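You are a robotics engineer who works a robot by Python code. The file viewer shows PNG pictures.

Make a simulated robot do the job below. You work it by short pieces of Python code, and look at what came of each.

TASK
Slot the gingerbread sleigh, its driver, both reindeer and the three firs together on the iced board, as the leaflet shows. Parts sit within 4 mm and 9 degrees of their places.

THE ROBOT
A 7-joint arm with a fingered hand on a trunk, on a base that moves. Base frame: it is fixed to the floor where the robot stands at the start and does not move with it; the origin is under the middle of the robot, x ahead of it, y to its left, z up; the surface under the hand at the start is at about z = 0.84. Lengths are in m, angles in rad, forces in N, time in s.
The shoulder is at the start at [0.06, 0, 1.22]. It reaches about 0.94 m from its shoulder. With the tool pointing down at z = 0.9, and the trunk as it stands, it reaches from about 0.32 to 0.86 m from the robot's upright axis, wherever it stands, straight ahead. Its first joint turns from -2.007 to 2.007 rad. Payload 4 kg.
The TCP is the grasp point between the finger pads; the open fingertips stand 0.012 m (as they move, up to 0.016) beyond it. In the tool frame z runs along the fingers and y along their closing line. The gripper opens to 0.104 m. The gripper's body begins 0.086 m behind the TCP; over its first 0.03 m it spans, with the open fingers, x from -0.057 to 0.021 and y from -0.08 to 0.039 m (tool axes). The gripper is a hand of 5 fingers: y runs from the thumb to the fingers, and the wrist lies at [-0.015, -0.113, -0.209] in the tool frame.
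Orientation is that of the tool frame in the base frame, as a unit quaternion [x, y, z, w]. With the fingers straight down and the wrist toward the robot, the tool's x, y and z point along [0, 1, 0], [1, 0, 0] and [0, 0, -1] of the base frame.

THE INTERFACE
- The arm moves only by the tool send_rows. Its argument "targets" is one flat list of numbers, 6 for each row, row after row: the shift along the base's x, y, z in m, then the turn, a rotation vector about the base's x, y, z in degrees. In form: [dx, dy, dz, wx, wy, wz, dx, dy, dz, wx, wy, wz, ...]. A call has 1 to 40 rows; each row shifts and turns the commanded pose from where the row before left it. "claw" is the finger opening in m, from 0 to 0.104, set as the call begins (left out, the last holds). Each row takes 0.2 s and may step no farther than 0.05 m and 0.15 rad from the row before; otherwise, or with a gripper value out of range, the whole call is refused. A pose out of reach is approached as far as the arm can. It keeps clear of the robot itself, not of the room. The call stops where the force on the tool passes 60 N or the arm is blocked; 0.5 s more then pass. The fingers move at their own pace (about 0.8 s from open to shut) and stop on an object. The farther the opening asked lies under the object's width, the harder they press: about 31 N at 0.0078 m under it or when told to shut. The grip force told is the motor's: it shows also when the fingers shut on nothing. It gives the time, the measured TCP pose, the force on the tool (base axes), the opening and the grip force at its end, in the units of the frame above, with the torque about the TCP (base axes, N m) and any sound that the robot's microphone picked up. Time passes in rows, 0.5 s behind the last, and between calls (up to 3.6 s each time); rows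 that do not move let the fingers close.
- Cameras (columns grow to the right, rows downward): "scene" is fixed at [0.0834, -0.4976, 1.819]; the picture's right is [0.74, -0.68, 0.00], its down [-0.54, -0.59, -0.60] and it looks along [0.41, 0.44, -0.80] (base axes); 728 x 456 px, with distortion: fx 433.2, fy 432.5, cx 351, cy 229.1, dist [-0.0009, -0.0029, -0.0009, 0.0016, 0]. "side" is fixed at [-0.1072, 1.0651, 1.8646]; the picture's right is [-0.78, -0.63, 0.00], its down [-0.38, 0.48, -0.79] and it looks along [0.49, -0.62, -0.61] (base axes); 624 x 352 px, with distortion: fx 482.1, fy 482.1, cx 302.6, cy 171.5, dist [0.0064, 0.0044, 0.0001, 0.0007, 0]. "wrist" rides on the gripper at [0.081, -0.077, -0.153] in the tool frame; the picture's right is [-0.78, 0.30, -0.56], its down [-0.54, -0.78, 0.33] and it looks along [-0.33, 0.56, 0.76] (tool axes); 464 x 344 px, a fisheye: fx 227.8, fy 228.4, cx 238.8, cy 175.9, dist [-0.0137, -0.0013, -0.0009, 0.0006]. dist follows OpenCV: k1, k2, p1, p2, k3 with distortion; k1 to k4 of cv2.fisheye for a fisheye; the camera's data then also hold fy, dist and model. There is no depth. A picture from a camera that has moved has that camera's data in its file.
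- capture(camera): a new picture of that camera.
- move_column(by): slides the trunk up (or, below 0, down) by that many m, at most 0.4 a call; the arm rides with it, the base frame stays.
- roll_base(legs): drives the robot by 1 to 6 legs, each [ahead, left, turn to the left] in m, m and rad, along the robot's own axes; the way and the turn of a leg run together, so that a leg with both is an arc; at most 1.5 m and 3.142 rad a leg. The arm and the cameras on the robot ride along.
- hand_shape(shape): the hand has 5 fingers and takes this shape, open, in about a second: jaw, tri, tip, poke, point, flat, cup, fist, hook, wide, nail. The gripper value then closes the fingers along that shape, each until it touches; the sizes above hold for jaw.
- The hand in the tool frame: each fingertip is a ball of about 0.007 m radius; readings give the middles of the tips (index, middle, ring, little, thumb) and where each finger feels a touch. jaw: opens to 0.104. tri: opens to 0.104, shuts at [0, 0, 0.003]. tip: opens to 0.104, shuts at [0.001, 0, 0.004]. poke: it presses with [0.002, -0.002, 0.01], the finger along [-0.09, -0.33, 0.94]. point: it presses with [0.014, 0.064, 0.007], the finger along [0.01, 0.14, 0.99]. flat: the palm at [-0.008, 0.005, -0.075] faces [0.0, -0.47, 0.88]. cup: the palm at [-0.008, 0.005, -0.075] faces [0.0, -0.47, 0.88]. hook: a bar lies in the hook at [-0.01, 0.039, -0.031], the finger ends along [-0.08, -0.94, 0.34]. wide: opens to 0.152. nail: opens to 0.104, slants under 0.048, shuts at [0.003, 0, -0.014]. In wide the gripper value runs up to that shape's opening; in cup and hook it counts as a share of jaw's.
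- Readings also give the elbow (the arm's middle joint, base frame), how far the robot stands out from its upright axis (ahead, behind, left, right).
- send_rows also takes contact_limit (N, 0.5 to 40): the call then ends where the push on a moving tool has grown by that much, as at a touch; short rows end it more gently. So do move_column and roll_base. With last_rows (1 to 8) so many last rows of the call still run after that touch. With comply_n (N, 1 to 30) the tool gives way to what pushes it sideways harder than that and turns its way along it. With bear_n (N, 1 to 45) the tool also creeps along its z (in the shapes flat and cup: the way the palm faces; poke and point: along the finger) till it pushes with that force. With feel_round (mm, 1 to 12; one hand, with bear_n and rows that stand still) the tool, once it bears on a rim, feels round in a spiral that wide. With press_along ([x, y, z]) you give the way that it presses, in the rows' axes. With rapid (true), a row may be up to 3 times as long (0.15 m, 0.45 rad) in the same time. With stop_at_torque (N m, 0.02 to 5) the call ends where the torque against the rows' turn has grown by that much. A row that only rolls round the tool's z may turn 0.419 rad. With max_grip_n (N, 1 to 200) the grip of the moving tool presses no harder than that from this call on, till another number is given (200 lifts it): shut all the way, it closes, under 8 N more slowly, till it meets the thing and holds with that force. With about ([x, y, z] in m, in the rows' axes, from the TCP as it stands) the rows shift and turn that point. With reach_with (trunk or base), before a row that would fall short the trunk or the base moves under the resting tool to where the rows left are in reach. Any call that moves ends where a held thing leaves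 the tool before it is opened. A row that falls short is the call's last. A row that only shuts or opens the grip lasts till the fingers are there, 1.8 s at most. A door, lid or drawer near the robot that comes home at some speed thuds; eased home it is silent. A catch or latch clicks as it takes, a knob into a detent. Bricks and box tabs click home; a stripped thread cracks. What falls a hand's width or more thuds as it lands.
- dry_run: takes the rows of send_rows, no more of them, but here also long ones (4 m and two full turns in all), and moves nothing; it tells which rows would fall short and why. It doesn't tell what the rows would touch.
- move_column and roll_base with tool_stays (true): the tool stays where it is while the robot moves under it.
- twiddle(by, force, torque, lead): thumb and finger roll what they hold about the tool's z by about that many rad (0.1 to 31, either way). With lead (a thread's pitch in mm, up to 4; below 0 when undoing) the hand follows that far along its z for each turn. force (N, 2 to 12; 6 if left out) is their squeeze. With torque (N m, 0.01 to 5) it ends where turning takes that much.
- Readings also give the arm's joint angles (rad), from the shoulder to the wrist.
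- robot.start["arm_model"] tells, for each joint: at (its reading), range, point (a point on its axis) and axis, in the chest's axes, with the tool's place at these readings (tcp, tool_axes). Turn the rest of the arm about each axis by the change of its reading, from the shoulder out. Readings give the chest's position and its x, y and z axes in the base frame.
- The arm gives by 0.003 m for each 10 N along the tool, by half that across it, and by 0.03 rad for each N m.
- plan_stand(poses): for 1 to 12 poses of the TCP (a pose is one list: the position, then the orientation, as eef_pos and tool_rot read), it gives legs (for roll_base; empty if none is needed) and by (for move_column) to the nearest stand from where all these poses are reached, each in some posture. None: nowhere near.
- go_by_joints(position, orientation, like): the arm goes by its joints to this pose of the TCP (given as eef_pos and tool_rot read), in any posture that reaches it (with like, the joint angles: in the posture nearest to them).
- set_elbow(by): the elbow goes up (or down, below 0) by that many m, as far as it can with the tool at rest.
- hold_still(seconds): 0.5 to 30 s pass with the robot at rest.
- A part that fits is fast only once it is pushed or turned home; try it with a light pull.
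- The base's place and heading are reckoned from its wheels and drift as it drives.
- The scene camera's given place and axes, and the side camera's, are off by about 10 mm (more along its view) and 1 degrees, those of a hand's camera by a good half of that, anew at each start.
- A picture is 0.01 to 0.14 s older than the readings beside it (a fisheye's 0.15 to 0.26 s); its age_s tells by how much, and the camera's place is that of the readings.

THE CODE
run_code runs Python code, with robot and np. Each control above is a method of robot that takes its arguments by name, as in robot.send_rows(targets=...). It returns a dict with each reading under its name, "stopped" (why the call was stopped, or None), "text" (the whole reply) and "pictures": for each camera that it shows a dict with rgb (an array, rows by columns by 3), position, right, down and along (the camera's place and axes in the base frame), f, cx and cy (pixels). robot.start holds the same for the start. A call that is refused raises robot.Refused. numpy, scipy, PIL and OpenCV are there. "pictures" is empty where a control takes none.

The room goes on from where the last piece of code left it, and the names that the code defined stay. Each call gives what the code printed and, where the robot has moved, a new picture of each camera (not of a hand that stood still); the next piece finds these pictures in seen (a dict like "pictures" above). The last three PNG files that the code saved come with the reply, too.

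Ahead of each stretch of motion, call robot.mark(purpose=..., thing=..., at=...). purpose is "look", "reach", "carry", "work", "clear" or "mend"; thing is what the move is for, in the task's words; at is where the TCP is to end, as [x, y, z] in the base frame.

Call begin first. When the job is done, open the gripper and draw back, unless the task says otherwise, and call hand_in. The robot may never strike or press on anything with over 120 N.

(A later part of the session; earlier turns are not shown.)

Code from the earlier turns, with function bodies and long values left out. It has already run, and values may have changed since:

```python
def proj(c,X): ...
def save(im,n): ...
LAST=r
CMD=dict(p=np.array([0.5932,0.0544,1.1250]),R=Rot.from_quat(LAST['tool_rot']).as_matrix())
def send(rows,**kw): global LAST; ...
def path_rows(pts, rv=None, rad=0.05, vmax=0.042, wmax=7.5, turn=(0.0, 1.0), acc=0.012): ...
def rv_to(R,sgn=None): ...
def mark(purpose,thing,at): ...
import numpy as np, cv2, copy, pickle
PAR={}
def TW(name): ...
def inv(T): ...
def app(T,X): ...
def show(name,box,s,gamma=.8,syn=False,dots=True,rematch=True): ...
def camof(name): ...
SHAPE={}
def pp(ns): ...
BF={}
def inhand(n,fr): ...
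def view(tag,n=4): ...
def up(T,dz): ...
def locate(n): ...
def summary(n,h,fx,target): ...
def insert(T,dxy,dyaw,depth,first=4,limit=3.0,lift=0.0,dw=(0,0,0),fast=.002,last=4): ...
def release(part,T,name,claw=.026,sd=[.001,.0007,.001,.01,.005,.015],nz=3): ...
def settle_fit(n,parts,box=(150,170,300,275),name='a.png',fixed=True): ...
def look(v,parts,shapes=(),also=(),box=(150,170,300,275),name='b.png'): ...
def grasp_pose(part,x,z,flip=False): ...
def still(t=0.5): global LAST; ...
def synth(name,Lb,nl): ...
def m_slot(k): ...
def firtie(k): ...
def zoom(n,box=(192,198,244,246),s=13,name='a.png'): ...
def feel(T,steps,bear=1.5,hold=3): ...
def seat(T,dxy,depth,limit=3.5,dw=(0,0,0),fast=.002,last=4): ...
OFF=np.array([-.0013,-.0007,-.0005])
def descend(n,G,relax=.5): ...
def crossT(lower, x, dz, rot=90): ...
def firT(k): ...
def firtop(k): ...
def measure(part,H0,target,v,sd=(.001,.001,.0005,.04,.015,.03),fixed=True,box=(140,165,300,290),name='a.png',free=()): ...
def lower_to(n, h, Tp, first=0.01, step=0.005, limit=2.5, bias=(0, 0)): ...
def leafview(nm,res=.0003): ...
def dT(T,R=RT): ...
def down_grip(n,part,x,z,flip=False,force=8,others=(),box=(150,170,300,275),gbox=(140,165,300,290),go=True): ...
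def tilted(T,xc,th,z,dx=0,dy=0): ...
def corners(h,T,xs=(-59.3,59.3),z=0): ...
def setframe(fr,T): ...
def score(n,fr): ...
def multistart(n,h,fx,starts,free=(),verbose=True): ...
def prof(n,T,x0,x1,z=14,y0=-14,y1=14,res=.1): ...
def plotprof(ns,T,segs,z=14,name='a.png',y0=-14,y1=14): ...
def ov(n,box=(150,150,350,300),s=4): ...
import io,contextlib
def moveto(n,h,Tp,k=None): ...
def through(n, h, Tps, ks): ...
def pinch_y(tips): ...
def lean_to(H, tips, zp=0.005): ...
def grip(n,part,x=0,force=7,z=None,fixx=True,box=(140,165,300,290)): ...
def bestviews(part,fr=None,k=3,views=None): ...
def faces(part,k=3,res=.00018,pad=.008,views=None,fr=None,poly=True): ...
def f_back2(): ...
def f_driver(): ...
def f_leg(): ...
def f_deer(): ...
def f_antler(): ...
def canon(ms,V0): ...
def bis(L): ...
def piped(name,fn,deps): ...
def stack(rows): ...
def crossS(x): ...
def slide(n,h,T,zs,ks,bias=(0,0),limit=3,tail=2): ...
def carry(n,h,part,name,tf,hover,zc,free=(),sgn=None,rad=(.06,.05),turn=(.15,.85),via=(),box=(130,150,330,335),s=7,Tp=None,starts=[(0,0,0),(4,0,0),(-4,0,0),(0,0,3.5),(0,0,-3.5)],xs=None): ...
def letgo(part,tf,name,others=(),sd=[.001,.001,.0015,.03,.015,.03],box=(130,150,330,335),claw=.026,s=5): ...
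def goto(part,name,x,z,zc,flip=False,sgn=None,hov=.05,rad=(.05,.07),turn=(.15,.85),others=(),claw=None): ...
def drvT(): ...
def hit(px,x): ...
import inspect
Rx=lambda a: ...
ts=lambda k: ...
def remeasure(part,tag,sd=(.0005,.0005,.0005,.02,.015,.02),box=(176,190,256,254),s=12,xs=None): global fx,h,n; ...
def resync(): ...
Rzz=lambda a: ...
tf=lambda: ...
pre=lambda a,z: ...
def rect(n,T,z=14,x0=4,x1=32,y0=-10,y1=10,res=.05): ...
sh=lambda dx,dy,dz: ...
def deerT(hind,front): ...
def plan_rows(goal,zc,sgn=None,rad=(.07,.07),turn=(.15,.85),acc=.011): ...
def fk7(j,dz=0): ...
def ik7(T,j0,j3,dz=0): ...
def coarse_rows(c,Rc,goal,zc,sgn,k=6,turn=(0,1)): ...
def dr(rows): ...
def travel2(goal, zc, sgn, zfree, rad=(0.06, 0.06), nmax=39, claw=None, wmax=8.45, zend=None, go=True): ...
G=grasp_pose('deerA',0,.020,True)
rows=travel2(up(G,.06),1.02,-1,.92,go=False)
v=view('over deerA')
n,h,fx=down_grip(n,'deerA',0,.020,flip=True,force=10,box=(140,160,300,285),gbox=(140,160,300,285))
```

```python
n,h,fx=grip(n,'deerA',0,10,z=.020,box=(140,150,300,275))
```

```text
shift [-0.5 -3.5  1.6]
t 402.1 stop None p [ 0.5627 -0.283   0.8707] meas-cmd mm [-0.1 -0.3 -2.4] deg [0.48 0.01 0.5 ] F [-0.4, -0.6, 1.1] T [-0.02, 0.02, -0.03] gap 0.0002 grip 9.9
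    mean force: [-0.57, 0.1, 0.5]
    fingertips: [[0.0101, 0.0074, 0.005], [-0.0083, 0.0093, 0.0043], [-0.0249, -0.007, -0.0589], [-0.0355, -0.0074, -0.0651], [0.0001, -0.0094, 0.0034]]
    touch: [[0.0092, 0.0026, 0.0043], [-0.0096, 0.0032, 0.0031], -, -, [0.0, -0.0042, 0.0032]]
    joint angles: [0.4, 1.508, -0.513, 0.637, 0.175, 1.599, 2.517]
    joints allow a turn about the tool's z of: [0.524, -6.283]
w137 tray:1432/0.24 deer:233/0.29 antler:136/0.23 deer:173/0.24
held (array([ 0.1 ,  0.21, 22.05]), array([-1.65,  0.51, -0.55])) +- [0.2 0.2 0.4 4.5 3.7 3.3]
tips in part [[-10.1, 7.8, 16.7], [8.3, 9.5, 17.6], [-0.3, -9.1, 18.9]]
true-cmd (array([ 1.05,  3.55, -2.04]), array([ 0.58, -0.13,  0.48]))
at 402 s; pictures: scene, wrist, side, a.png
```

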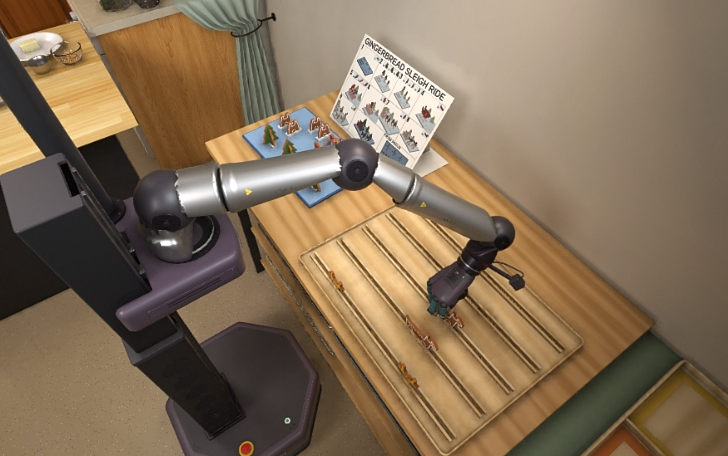

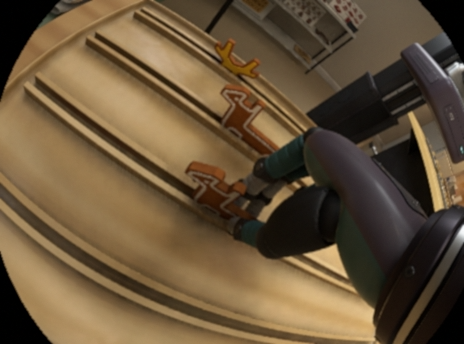

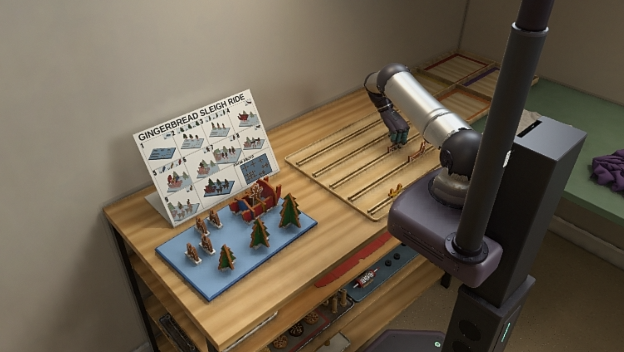

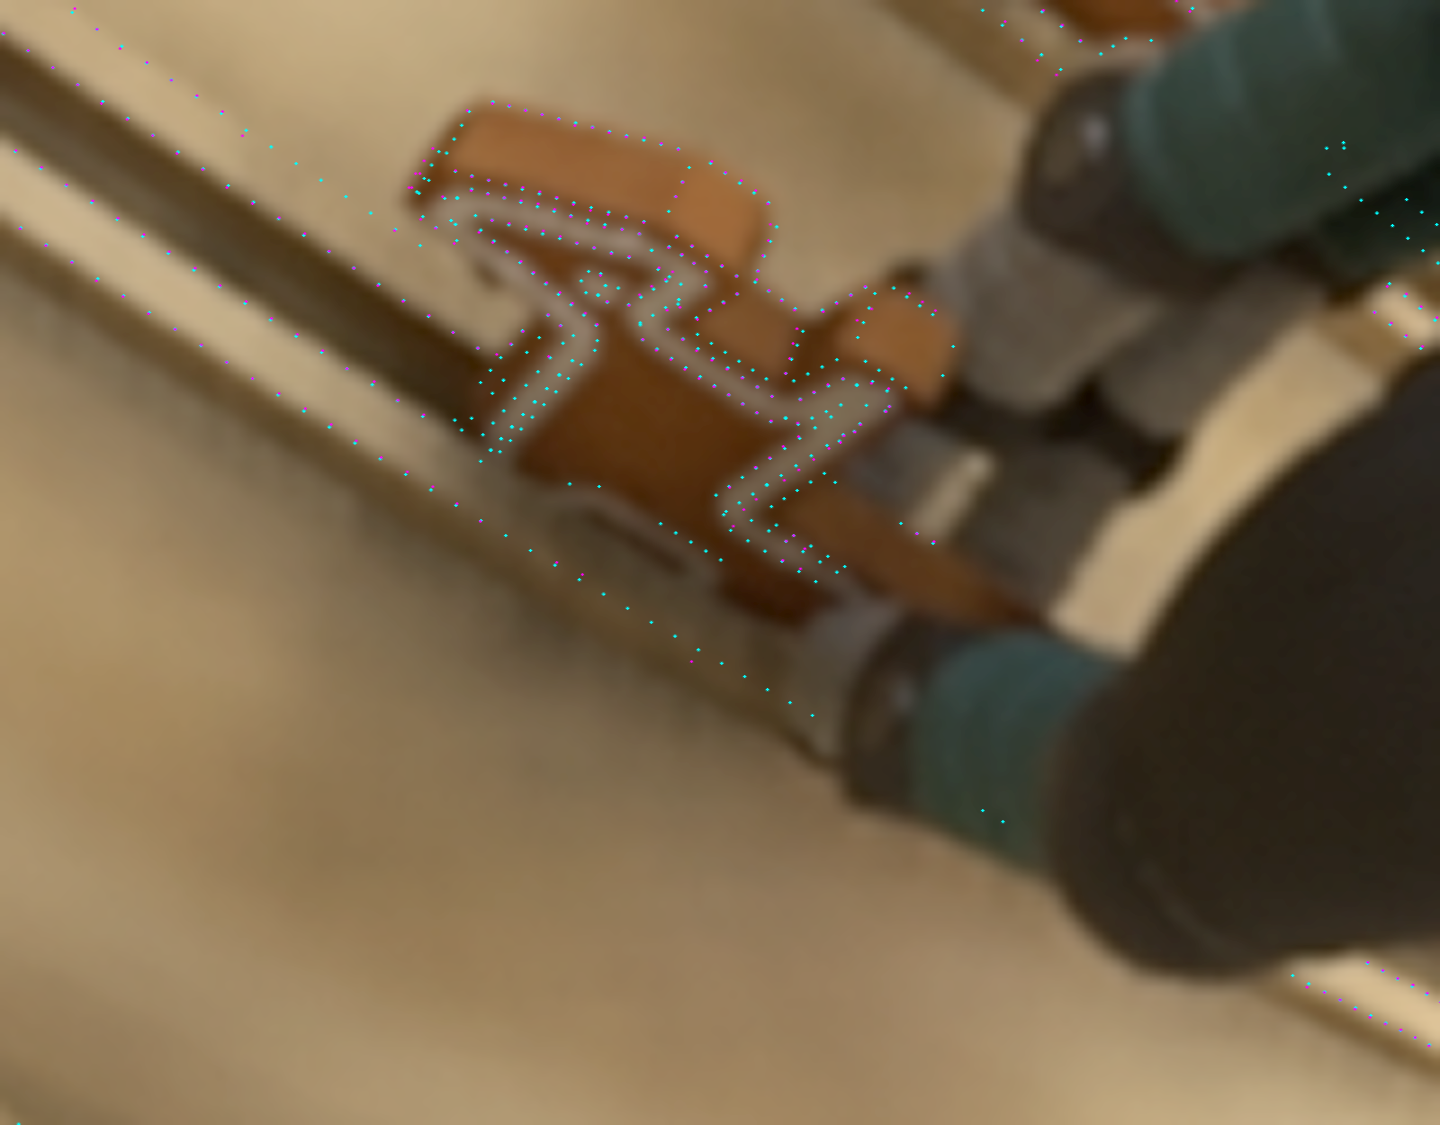

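```python
def carry2(n,h,part,name,tf,Tp,zc,sgn,zfree,zend,free=(),rad=(.06,.05),box=(130,150,330,335),s=7,starts=[(0,0,0),(4,0,0),(-4,0,0),(0,0,3.5),(0,0,-3.5)],xs=None):
    Hg=inhand(n,h);A=tf();goal=Tp@inv(Hg);print(goal[:3,3].round(4))
    mark('carry',name,(A@inv(Hg))[:3,3]);travel2(goal,zc,sgn,zfree,rad=rad,zend=zend,wmax=8.0)
    v=view(part+' hover');so=io.StringIO()
    with contextlib.redirect_stdout(so): n,h,fx=measure(part,Hg,None,v,sd=(.001,.001,.001,.07,.04,.06),free=free,name=None)
    multistart(n,h,fx,starts,free=[BF[p] for p in free]);summary(n,h,fx,tf());pp([BF[p] for p in free])
    if xs: corners(h,tf(),xs)
    save(show(n,box,s,gamma=.7,rematch=False),'a.png');return n,h,fx
tf=lambda:deerT('leg1','leg2');XS=(-24,24)
n,h,fx=carry2(n,h,'deerA','first reindeer body',tf,up(tf(),.039),1.03,+1,.95,1.0,free=['leg1','leg2'],xs=XS,box=(140,140,310,300),s=7)
```

```text
[0.7828 0.4392 0.9436]
rows 35 turn [  3.2   1.2 184.2] from row 4 to 29 max step 0.032
every row is in reach
t 409.8 stop None p [0.7833 0.4401 0.9418] meas-cmd mm [-0.8  0.2 -2.3] deg [-0.08 -0.06  0.39] F [0.3, -0.2, -0.7] T [0.01, 0.01, 0.0] gap 0.0008 grip 10.6
    mean force: [0.09, 0.02, -0.37]
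    fingertips: [[0.009, 0.0066, 0.0048], [-0.0085, 0.0073, 0.0049], [-0.0251, -0.0045, -0.0659], [-0.0366, -0.0048, -0.0698], [0.0013, -0.0089, 0.0028]]
    touch: [[0.0086, 0.0016, 0.0051], [-0.0087, 0.0039, 0.0029], -, -, [0.0009, -0.0041, 0.0031]]
    joint angles: [-0.695, 1.094, -0.012, 1.183, -0.815, 0.485, 1.29]
    joints allow a turn about the tool's z of: [1.047, -1.92]
(0, 0, 0) 152.5 (array([-0.15, -1.72, 21.19]), array([ 1.53, -0.95, -2.41]))
(4, 0, 0) 69.2 (array([-0.16, -2.72, 21.92]), array([ 3.26,  0.3 , -0.52]))
(-4, 0, 0) 67.8 (array([-1.1 ,  0.97, 22.19]), array([-0.87, -2.65, -5.57]))
(0, 0, 3.5) 70.1 (array([ 0.1 , -2.8 , 21.21]), array([ 3.2 ,  0.15, -1.12]))
(0, 0, -3.5) 60.3 (array([-0.94,  0.92, 21.85]), array([-1.  , -2.71, -5.69]))
w138 board:153/0.30 tray:5/0.06 leaf:198/0.25 s_firS:10/0.65 s_slN:16/0.58 s_slF:10/0.94 s_dAh:27/0.18 s_dAf:34/0.52 s_dBh:54/0.25 s_dBf:61/0.28 firSlo:20/0.83 firSup:29/0.92 sleigh:66/0.59 sleigh:74/0.44 seat:74/0.86 dash:142/0.40 back:46/0.37 driver:30/0.88 leg:44/0.20 leg:44/0.16 leg:59/0.35 leg:54/0.26 deer:187/0.27
w138scene deer:17/0.14
w138side deer:44/0.13
held (array([-0.26, -1.6 , 21.43]), array([ 1.61, -0.97, -2.43])) +- [0.1 0.1 0.3 3.2 2.3 2.8]
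tips in part [[-8.6, 8.1, 17.0], [8.9, 8.1, 16.6], [-1.6, -7.8, 18.4]]
PART IN TARGET (array([ 0.47, -1.59, 38.09]), array([-3.23, -1.64,  1.86]))
true-cmd (array([-1.33, -0.59, -2.21]), array([-0.21, -0.03,  0.41]))
Bleg1 [-0.7  0.2  0.9  9.5  7.8  0.4] +- [ 0.3  0.3  0.5  9.2  8.  13.1]
Bleg2 [ 0.3  0.1  0.7  4.3  8.  -2.9] +- [0.3 0.3 0.5 6.2 8.1 9.4]
corners in target [[-23.51, -2.38, 37.43], [24.45, -0.79, 38.76]]
at 410 s; pictures: scene, wrist, side, a.png
```

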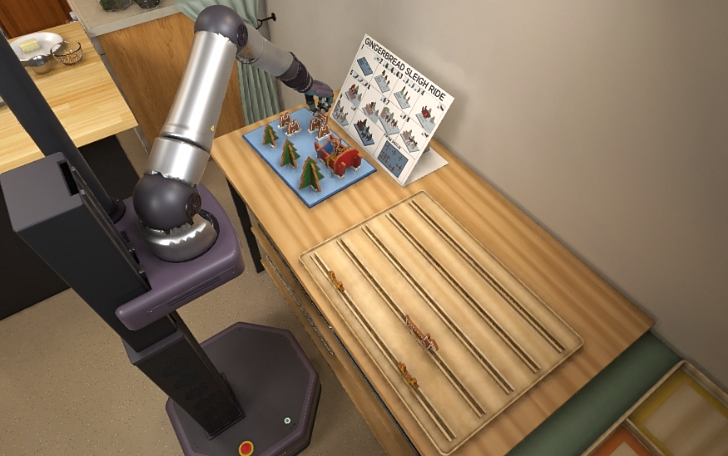

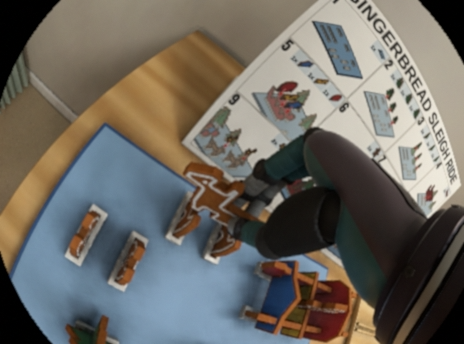

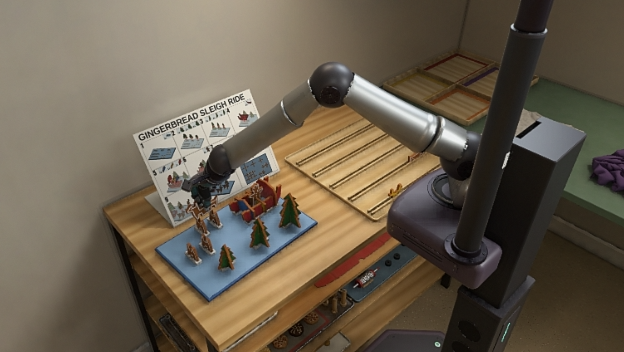

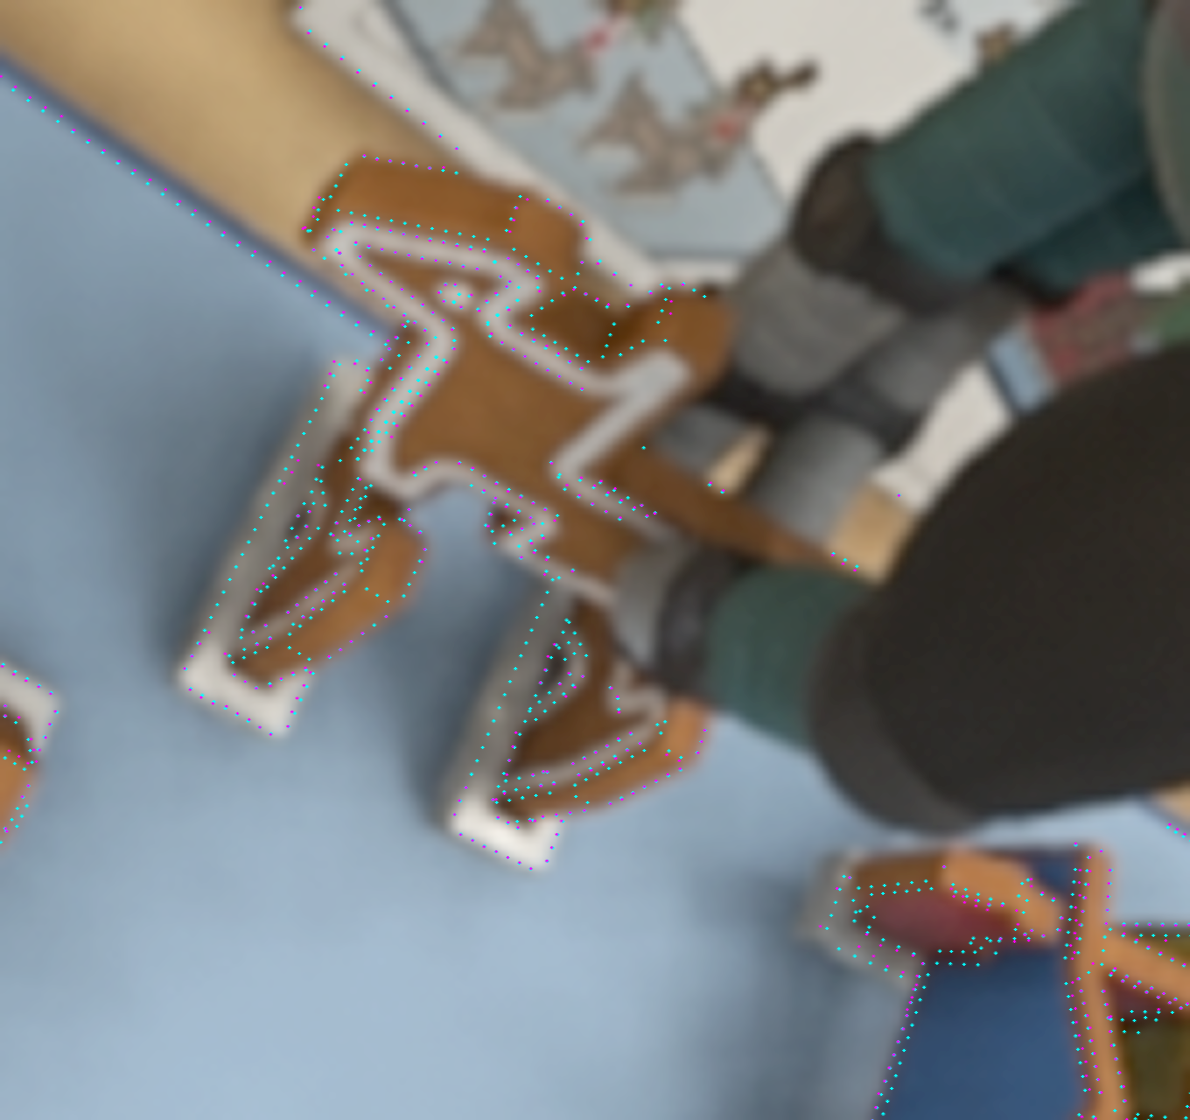

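```python
T=tf();lower_to(n,h,up(T,.0185),first=.009)
H=inhand(n,h);n,h,fx=measure('deerA',H,tf,view('deerA low'),sd=(.0006,.0006,.0005,.03,.02,.03),free=['leg1','leg2'],box=(150,155,290,285));corners(h,tf(),XS,z=11.7)
```

```text
move [  0.36  -0.2  -19.5 ] [ 1.41 -3.34 -1.86]
t 411.4 stop None p [0.7819 0.4365 0.9233] meas-cmd mm [-2.6 -3.2 -1.3] deg [-0.37  0.14  0.37] F [-0.6, -0.7, -0.3] T [0.03, 0.07, 0.01] gap 0.0007 grip 9.9
    mean force: [0.24, 0.05, -0.08]
    fingertips: [[0.009, 0.0066, 0.0048], [-0.0085, 0.0073, 0.0049], [-0.0251, -0.0045, -0.0659], [-0.0366, -0.0048, -0.0698], [-0.0001, -0.0087, 0.0032]]
    touch: [[0.0088, 0.0023, 0.0049], [-0.0092, 0.0037, 0.0036], -, -, [0.0003, -0.0039, 0.0029]]
    joint angles: [-0.775, 1.121, -0.14, 1.229, -0.855, 0.386, 1.466]
    joints allow a turn about the tool's z of: [1.222, -2.094]
w139 board:137/0.31 leaf:177/0.21 s_firS:1/1.69 s_slN:11/0.76 s_slF:10/0.84 s_dAh:26/0.29 s_dAf:38/0.35 s_dBh:54/0.41 s_dBf:61/0.32 firSlo:2/0.42 firSup:16/1.57 sleigh:80/0.87 sleigh:64/0.50 seat:76/0.59 dash:148/0.30 back:25/0.18 driver:34/0.48 leg:29/0.14 leg:55/0.19 leg:63/0.43 leg:75/0.36 deer:184/0.26
w139scene deer:8/0.22
w139side deer:40/0.21
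held (array([-0.34, -1.58, 21.25]), array([ 1.36, -0.86, -2.94])) +- [0.1 0.1 0.3 2.9 2.4 2.9]
tips in part [[-8.7, 8.2, 16.8], [8.8, 8.1, 16.4], [-0.3, -7.5, 17.9]]
PART IN TARGET (array([ 2.1 , -0.76, 20.74]), array([ 0.09, -0.07,  0.53]))
true-cmd (array([-2.08, -2.6 , -0.05]), array([-0.38,  0.15,  0.34]))
Bleg1 [-0.6 -0.2  0.9 -0.1  4.9  4.9] +- [ 0.3  0.5  0.7 11.7 11.9 17.2]
Bleg2 [ 0.5 -0.1  0.9 -5.  -0.1 -6.4] +- [0.3 0.2 0.6 5.2 7.6 9.4]
corners in target [[-21.91, -1.0, 32.41], [26.09, -0.56, 32.47]]
at 411 s; pictures: scene, wrist, side, a.png
```

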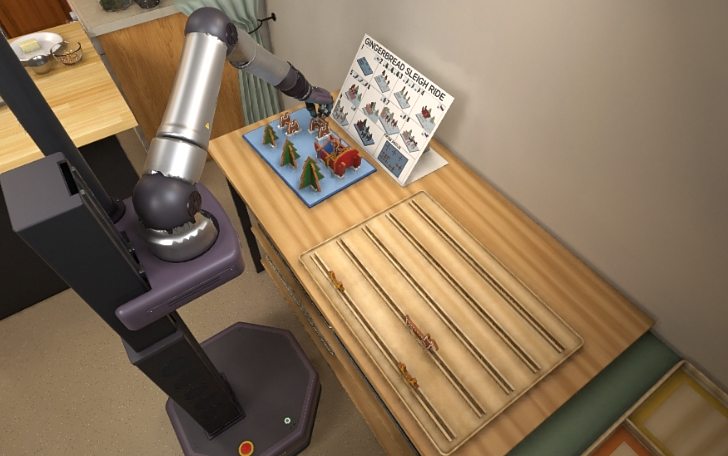

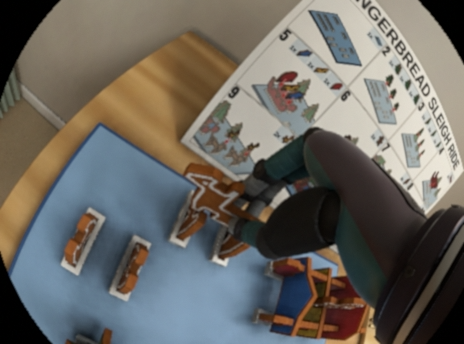

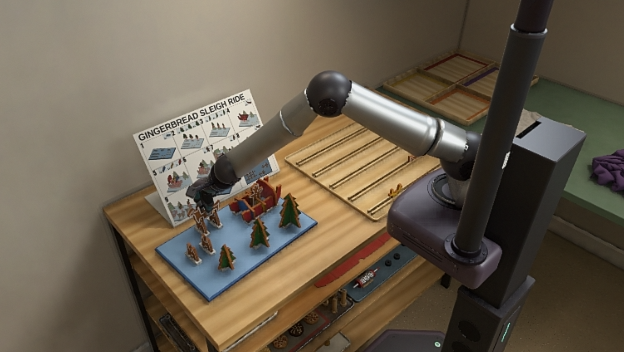

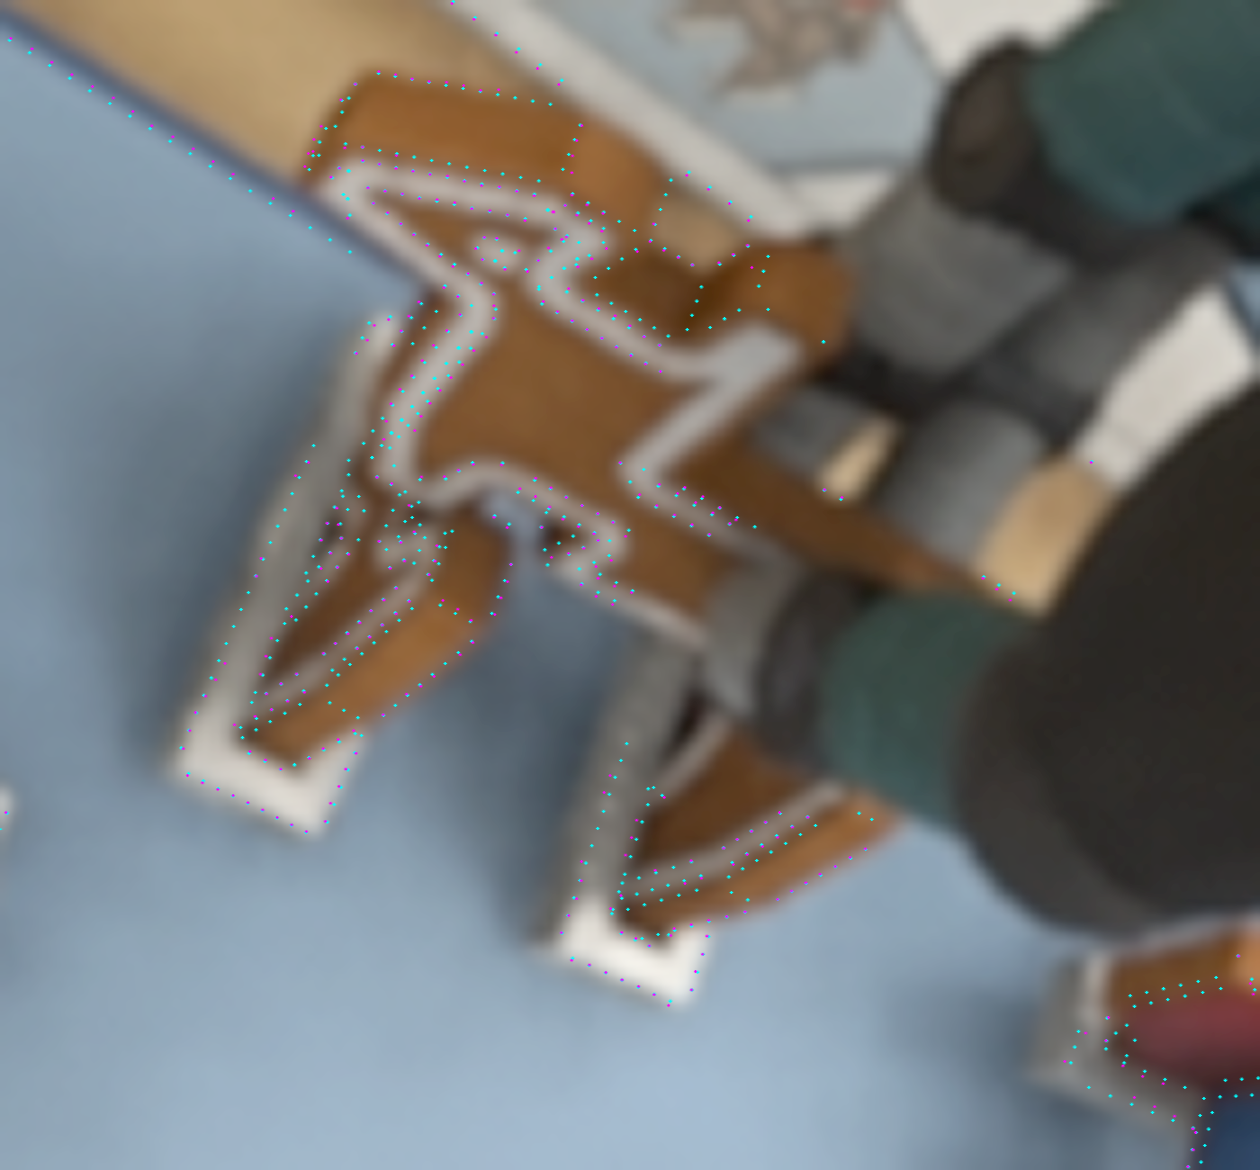

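```python
T=tf();slide(n,h,T,[17.5,8,-1.5],[2,3,3],limit=2.8)
if LAST['stopped']: resync()
H=inhand(n,h);n,h,fx=measure('deerA',H,tf,view('deerA in'),sd=(.0006,.0006,.0005,.03,.02,.03),free=['leg1','leg2'],box=(150,155,290,285));corners(h,tf(),XS,z=11.7)
```

```text
leg [ 0.94  2.01 -3.24] [ 0.07  0.08 -0.53]
  leg [-0.    0.01 -9.5 ] [0. 0. 0.]
  leg [-0.    0.01 -9.5 ] [0. 0. 0.]
t 413.7 stop stopped in row 9: the force on the tool changed by as much as was asked; the commanded pose now lies on the row's line, as far along as the tool got p [0.785  0.4414 0.9063] meas-cmd mm [  0.5   1.7 -18.3] deg [-0.36  0.15 -0.36] F [-1.3, -0.9, 1.0] T [-0.03, 0.03, 0.01] gap 0.0007 grip 10.4
    fingertips: [[0.009, 0.0066, 0.0048], [-0.0095, 0.0082, 0.0035], [-0.0251, -0.0045, -0.0659], [-0.0366, -0.0048, -0.0698], [0.0002, -0.0098, 0.0033]]
    touch: [[0.0083, 0.0014, 0.0053], [-0.0093, 0.0032, 0.0033], -, -, [-0.0001, -0.0048, 0.0033]]
    joint angles: [-0.787, 1.171, -0.15, 1.187, -0.846, 0.387, 1.484]
    joints allow a turn about the tool's z of: [1.047, -2.094]
    stopped in row 9: the force on the tool changed by as much as was asked; the commanded pose now lies on the row's line, as far along as the tool got
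w140 board:117/0.25 leaf:151/0.28 s_slN:16/0.45 s_slF:11/0.39 s_dAh:25/0.22 s_dAf:42/0.32 s_dBh:55/0.43 s_dBf:73/0.24 firSup:2/0.12 sleigh:68/0.86 sleigh:53/0.48 seat:57/0.66 dash:166/0.41 back:15/0.24 driver:17/0.23 leg:18/0.13 leg:58/0.23 leg:85/0.65 leg:84/0.39 deer:168/0.25
w140scene deer:4/0.06
w140side deer:34/0.11
held (array([-0.88, -1.89, 21.03]), array([ 1.97, -1.27, -3.  ])) +- [0.2 0.2 0.3 3.5 2.8 3.3]
tips in part [[-9.1, 8.4, 16.7], [9.5, 9.0, 17.7], [-1.1, -8.5, 17.5]]
PART IN TARGET (array([-0.43, -0.17,  2.96]), array([-0.57, -0.53,  0.7 ]))
true-cmd (array([-1.  , -0.51,  0.13]), array([-0.09,  0.05,  0.7 ]))
Bleg1 [ -0.6  -0.5   0.9  24.6 -10.1  -1.8] +- [ 0.3  0.5  0.5 14.3 10.8 19. ]
Bleg2 [ -0.4  -0.1   0.6  25.   -2.9 -16.5] +- [ 0.4  0.3  0.8  6.5  9.4 11. ]
corners in target [[-24.53, -0.35, 14.44], [23.46, 0.24, 14.88]]
at 414 s; pictures: scene, wrist, side, a.png
```

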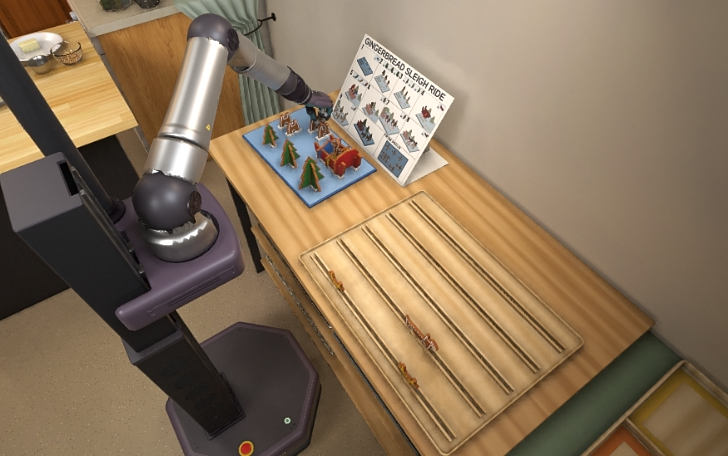

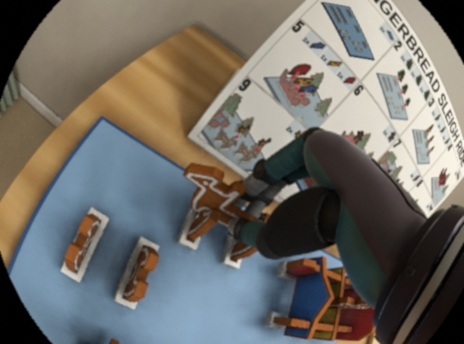

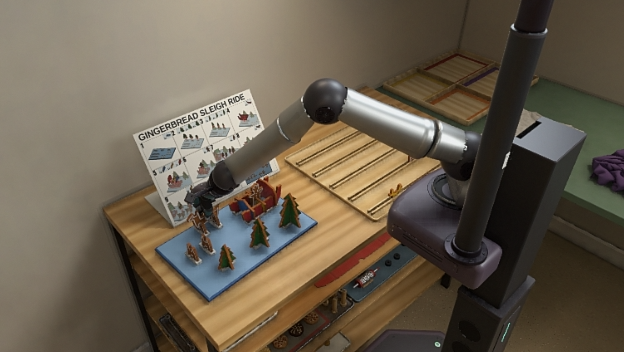

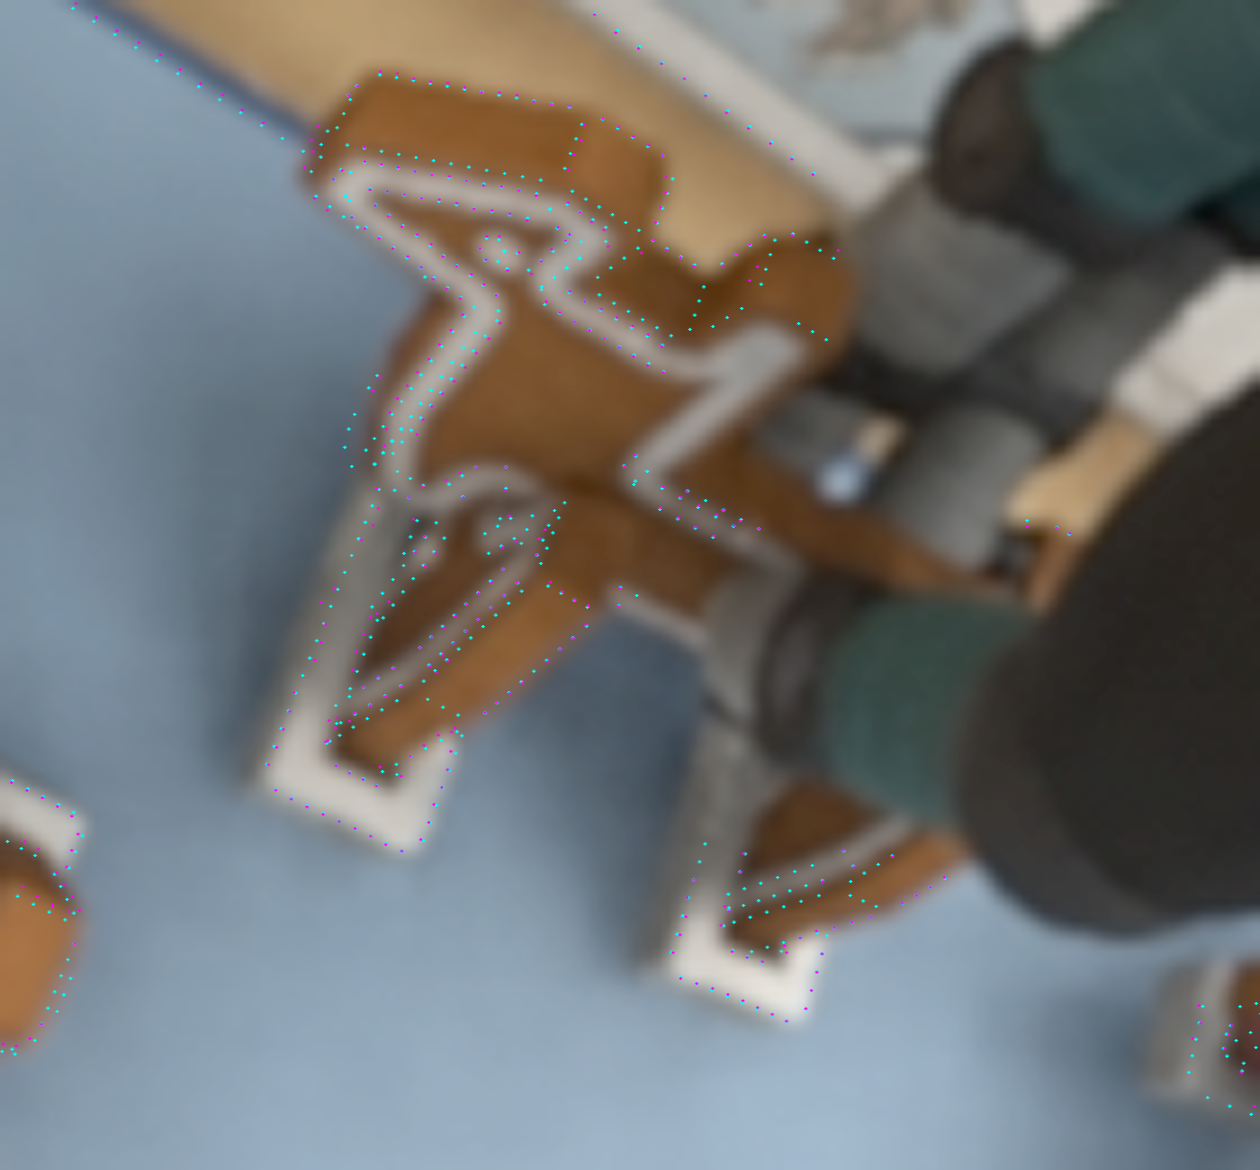

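```python
T=tf();z0=TW(h)[2,3];mark('work','first reindeer body',(T@inv(inhand(n,h)))[:3,3])
slide(n,h,T,[2.2,-1.5],[1,3],bias=(.6,0),limit=4.5,tail=3)
if LAST['stopped']: resync()
H=inhand(n,h);n,h,fx=measure('deerA',H,tf,view('deerA pressed'),sd=(.0006,.0006,.0005,.03,.02,.03),free=['leg1','leg2'],box=(150,155,290,285));corners(h,tf(),XS,z=11.7);print('sank',(z0-TW(h)[2,3])*1e3)
```

```text
leg [-0.13 -1.23 -0.75] [ 0.48 -0.61 -0.7 ]
  leg [-0.   0.  -3.7] [0. 0. 0.]
t 415.3 stop stopped in row 5: the force on the tool changed by as much as was asked; the commanded pose now lies on the row's line, as far along as the tool got p [0.7854 0.441  0.9054] meas-cmd mm [-0.  -0.7 -0.9] deg [ 0.53 -0.6   0.18] F [-0.9, -0.4, 2.5] T [0.0, 0.01, 0.01] gap 0.0007 grip 10.1
    fingertips: [[0.009, 0.0066, 0.0048], [-0.0095, 0.0082, 0.0035], [-0.0251, -0.0045, -0.0659], [-0.0366, -0.0048, -0.0698], [0.0002, -0.0098, 0.0033]]
    touch: [[0.0091, 0.0022, 0.0046], [-0.0088, 0.0026, 0.0028], -, -, [-0.0006, -0.0039, 0.0031]]
    joint angles: [-0.799, 1.171, -0.175, 1.199, -0.848, 0.365, 1.517]
    joints allow a turn about the tool's z of: [1.222, -0.698]
    stopped in row 5: the force on the tool changed by as much as was asked; the commanded pose now lies on the row's line, as far along as the tool got
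w141 board:115/0.22 leaf:155/0.24 s_slN:18/0.56 s_slF:8/0.46 s_dAh:23/0.14 s_dAf:39/0.35 s_dBh:53/0.47 s_dBf:65/0.23 sleigh:66/0.64 sleigh:33/0.29 seat:40/0.47 dash:167/0.37 back:12/0.17 driver:10/0.12 leg:11/0.13 leg:59/0.21 leg:82/0.71 leg:88/0.39 deer:166/0.26
w141scene deer:5/0.28
w141side deer:29/0.15
held (array([-0.97, -2.06, 20.83]), array([ 1.97, -1.73, -2.71])) +- [0.2 0.2 0.3 4.2 3.  3.6]
tips in part [[-9.1, 8.6, 16.6], [9.5, 9.2, 17.4], [-1.0, -8.3, 17.3]]
PART IN TARGET (array([-0.56,  0.13,  3.08]), array([-0.06, -0.23,  0.5 ]))
true-cmd (array([-0.75,  0.14,  0.75]), array([0.09, 0.06, 0.53]))
Bleg1 [ -0.7  -0.7   0.4  -0.1   3.  -10.2] +- [ 0.3  0.6  0.8 15.2 11.4 22.5]
Bleg2 [-0.5 -0.4  0.6  7.1 -4.8 -0. ] +- [ 0.4  0.4  0.8  7.2  9.9 12.5]
corners in target [[-24.61, -0.07, 14.68], [23.39, 0.35, 14.87]]
sank 0.1037002062976855
at 415 s; pictures: scene, wrist, side, a.png
```

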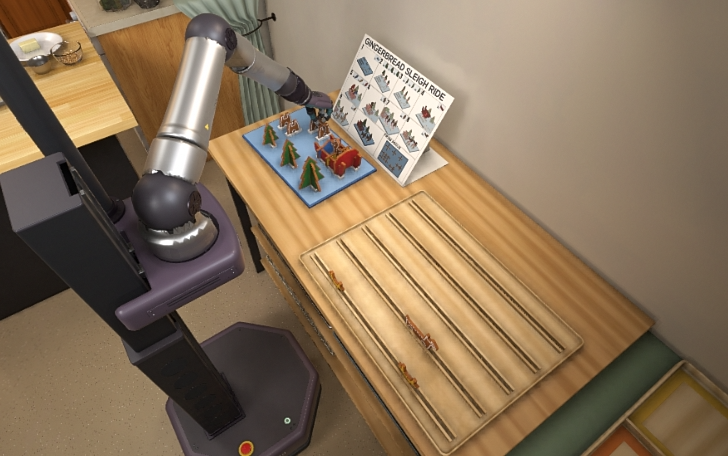

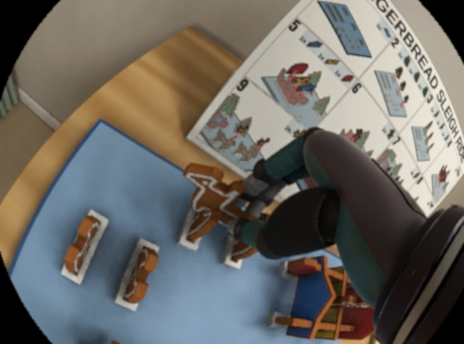

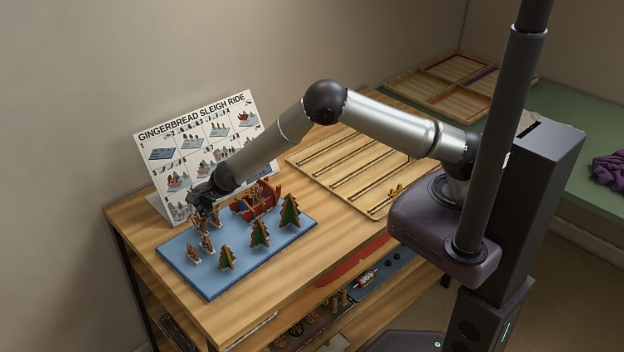

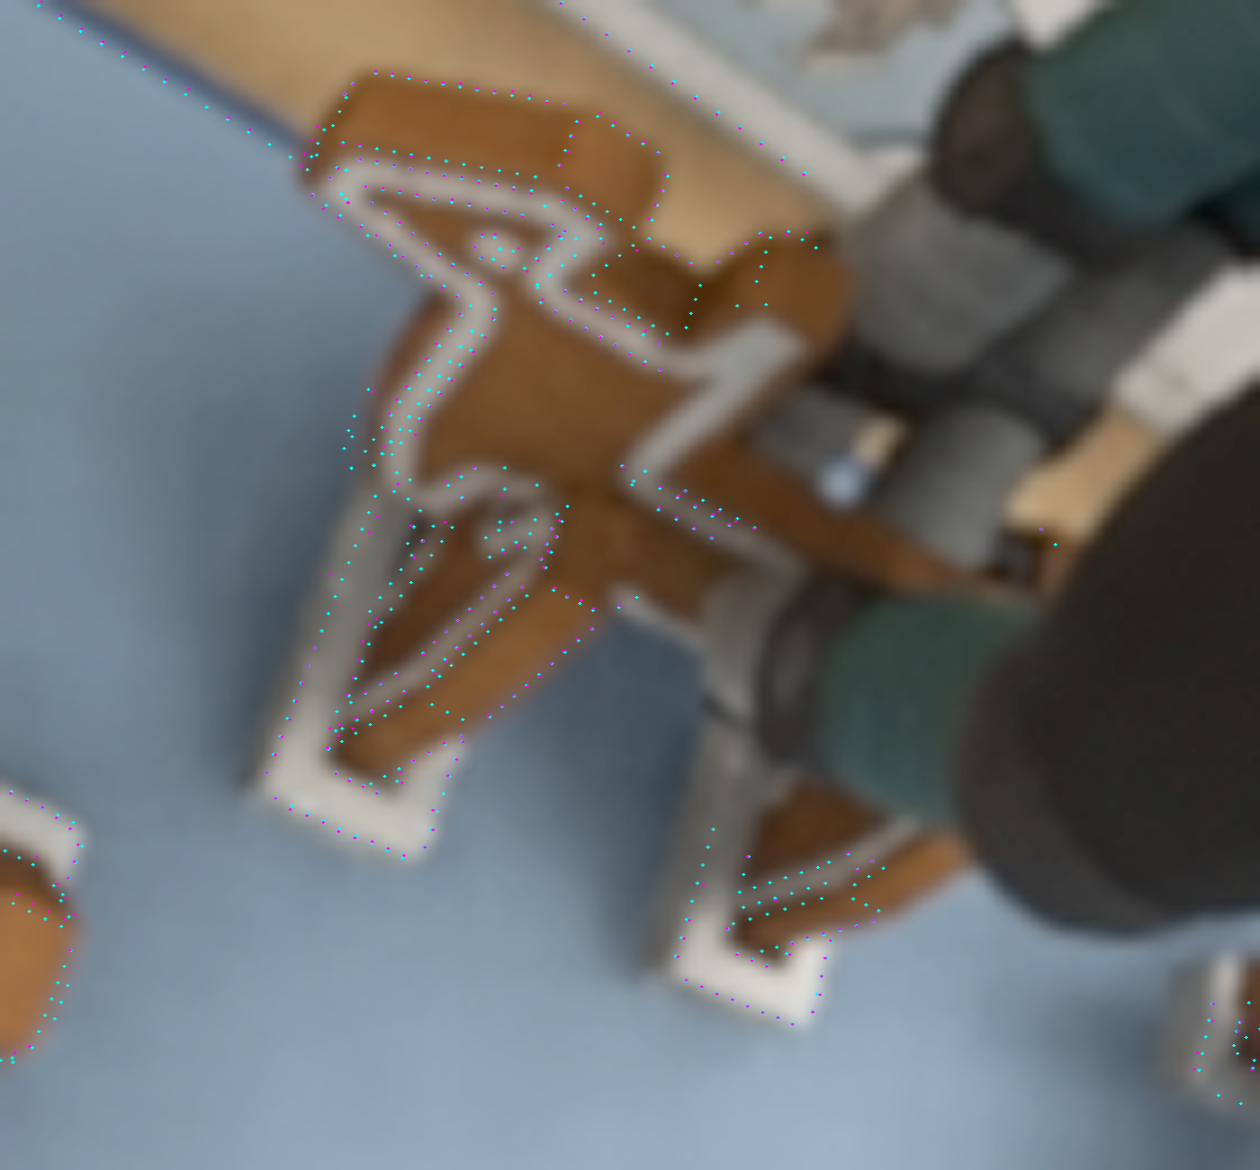

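```python
def zz(n,box,s): return np.hstack([show(n,box,s,gamma=.6,dots=False,rematch=False),show(n,box,s,gamma=.6,syn=True,dots=False,rematch=False)])
for k in ('w96','w104','w112','w121'):
    c=camof(k);part={'w96':'leg1','w104':'leg2','w112':'leg3','w121':'leg4'}[k];print(k,proj(c,app(TW('T'+part),np.array([[0,0,.0363]]))).round(1))
save(np.vstack([zz('w104',(222,192,278,236),16),zz('w121',(222,192,278,236),16)]),'a.png')
save(zz('w138',(184,186,232,234),19),'b.png')
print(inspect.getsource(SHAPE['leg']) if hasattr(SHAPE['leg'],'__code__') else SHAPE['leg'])
print([k for k in PAR if not k.startswith(('tw','H','T','B','cw'))])
```

```text
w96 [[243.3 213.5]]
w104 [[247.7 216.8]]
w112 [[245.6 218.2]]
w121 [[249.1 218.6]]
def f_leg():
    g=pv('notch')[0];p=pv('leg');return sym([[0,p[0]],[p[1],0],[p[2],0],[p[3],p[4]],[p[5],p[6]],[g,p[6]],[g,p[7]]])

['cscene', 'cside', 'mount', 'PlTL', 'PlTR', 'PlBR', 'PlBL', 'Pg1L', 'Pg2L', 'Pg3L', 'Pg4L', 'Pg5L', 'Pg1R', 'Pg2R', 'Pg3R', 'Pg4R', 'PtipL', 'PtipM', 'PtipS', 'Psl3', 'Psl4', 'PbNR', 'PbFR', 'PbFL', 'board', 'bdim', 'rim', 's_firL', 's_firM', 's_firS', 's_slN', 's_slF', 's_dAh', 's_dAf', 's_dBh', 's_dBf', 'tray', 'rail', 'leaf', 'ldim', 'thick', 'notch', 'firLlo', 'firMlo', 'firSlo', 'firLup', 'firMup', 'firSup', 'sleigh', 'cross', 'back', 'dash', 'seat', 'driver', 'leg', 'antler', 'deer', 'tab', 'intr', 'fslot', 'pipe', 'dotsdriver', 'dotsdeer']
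at 415 s; pictures: a.png, b.png
```

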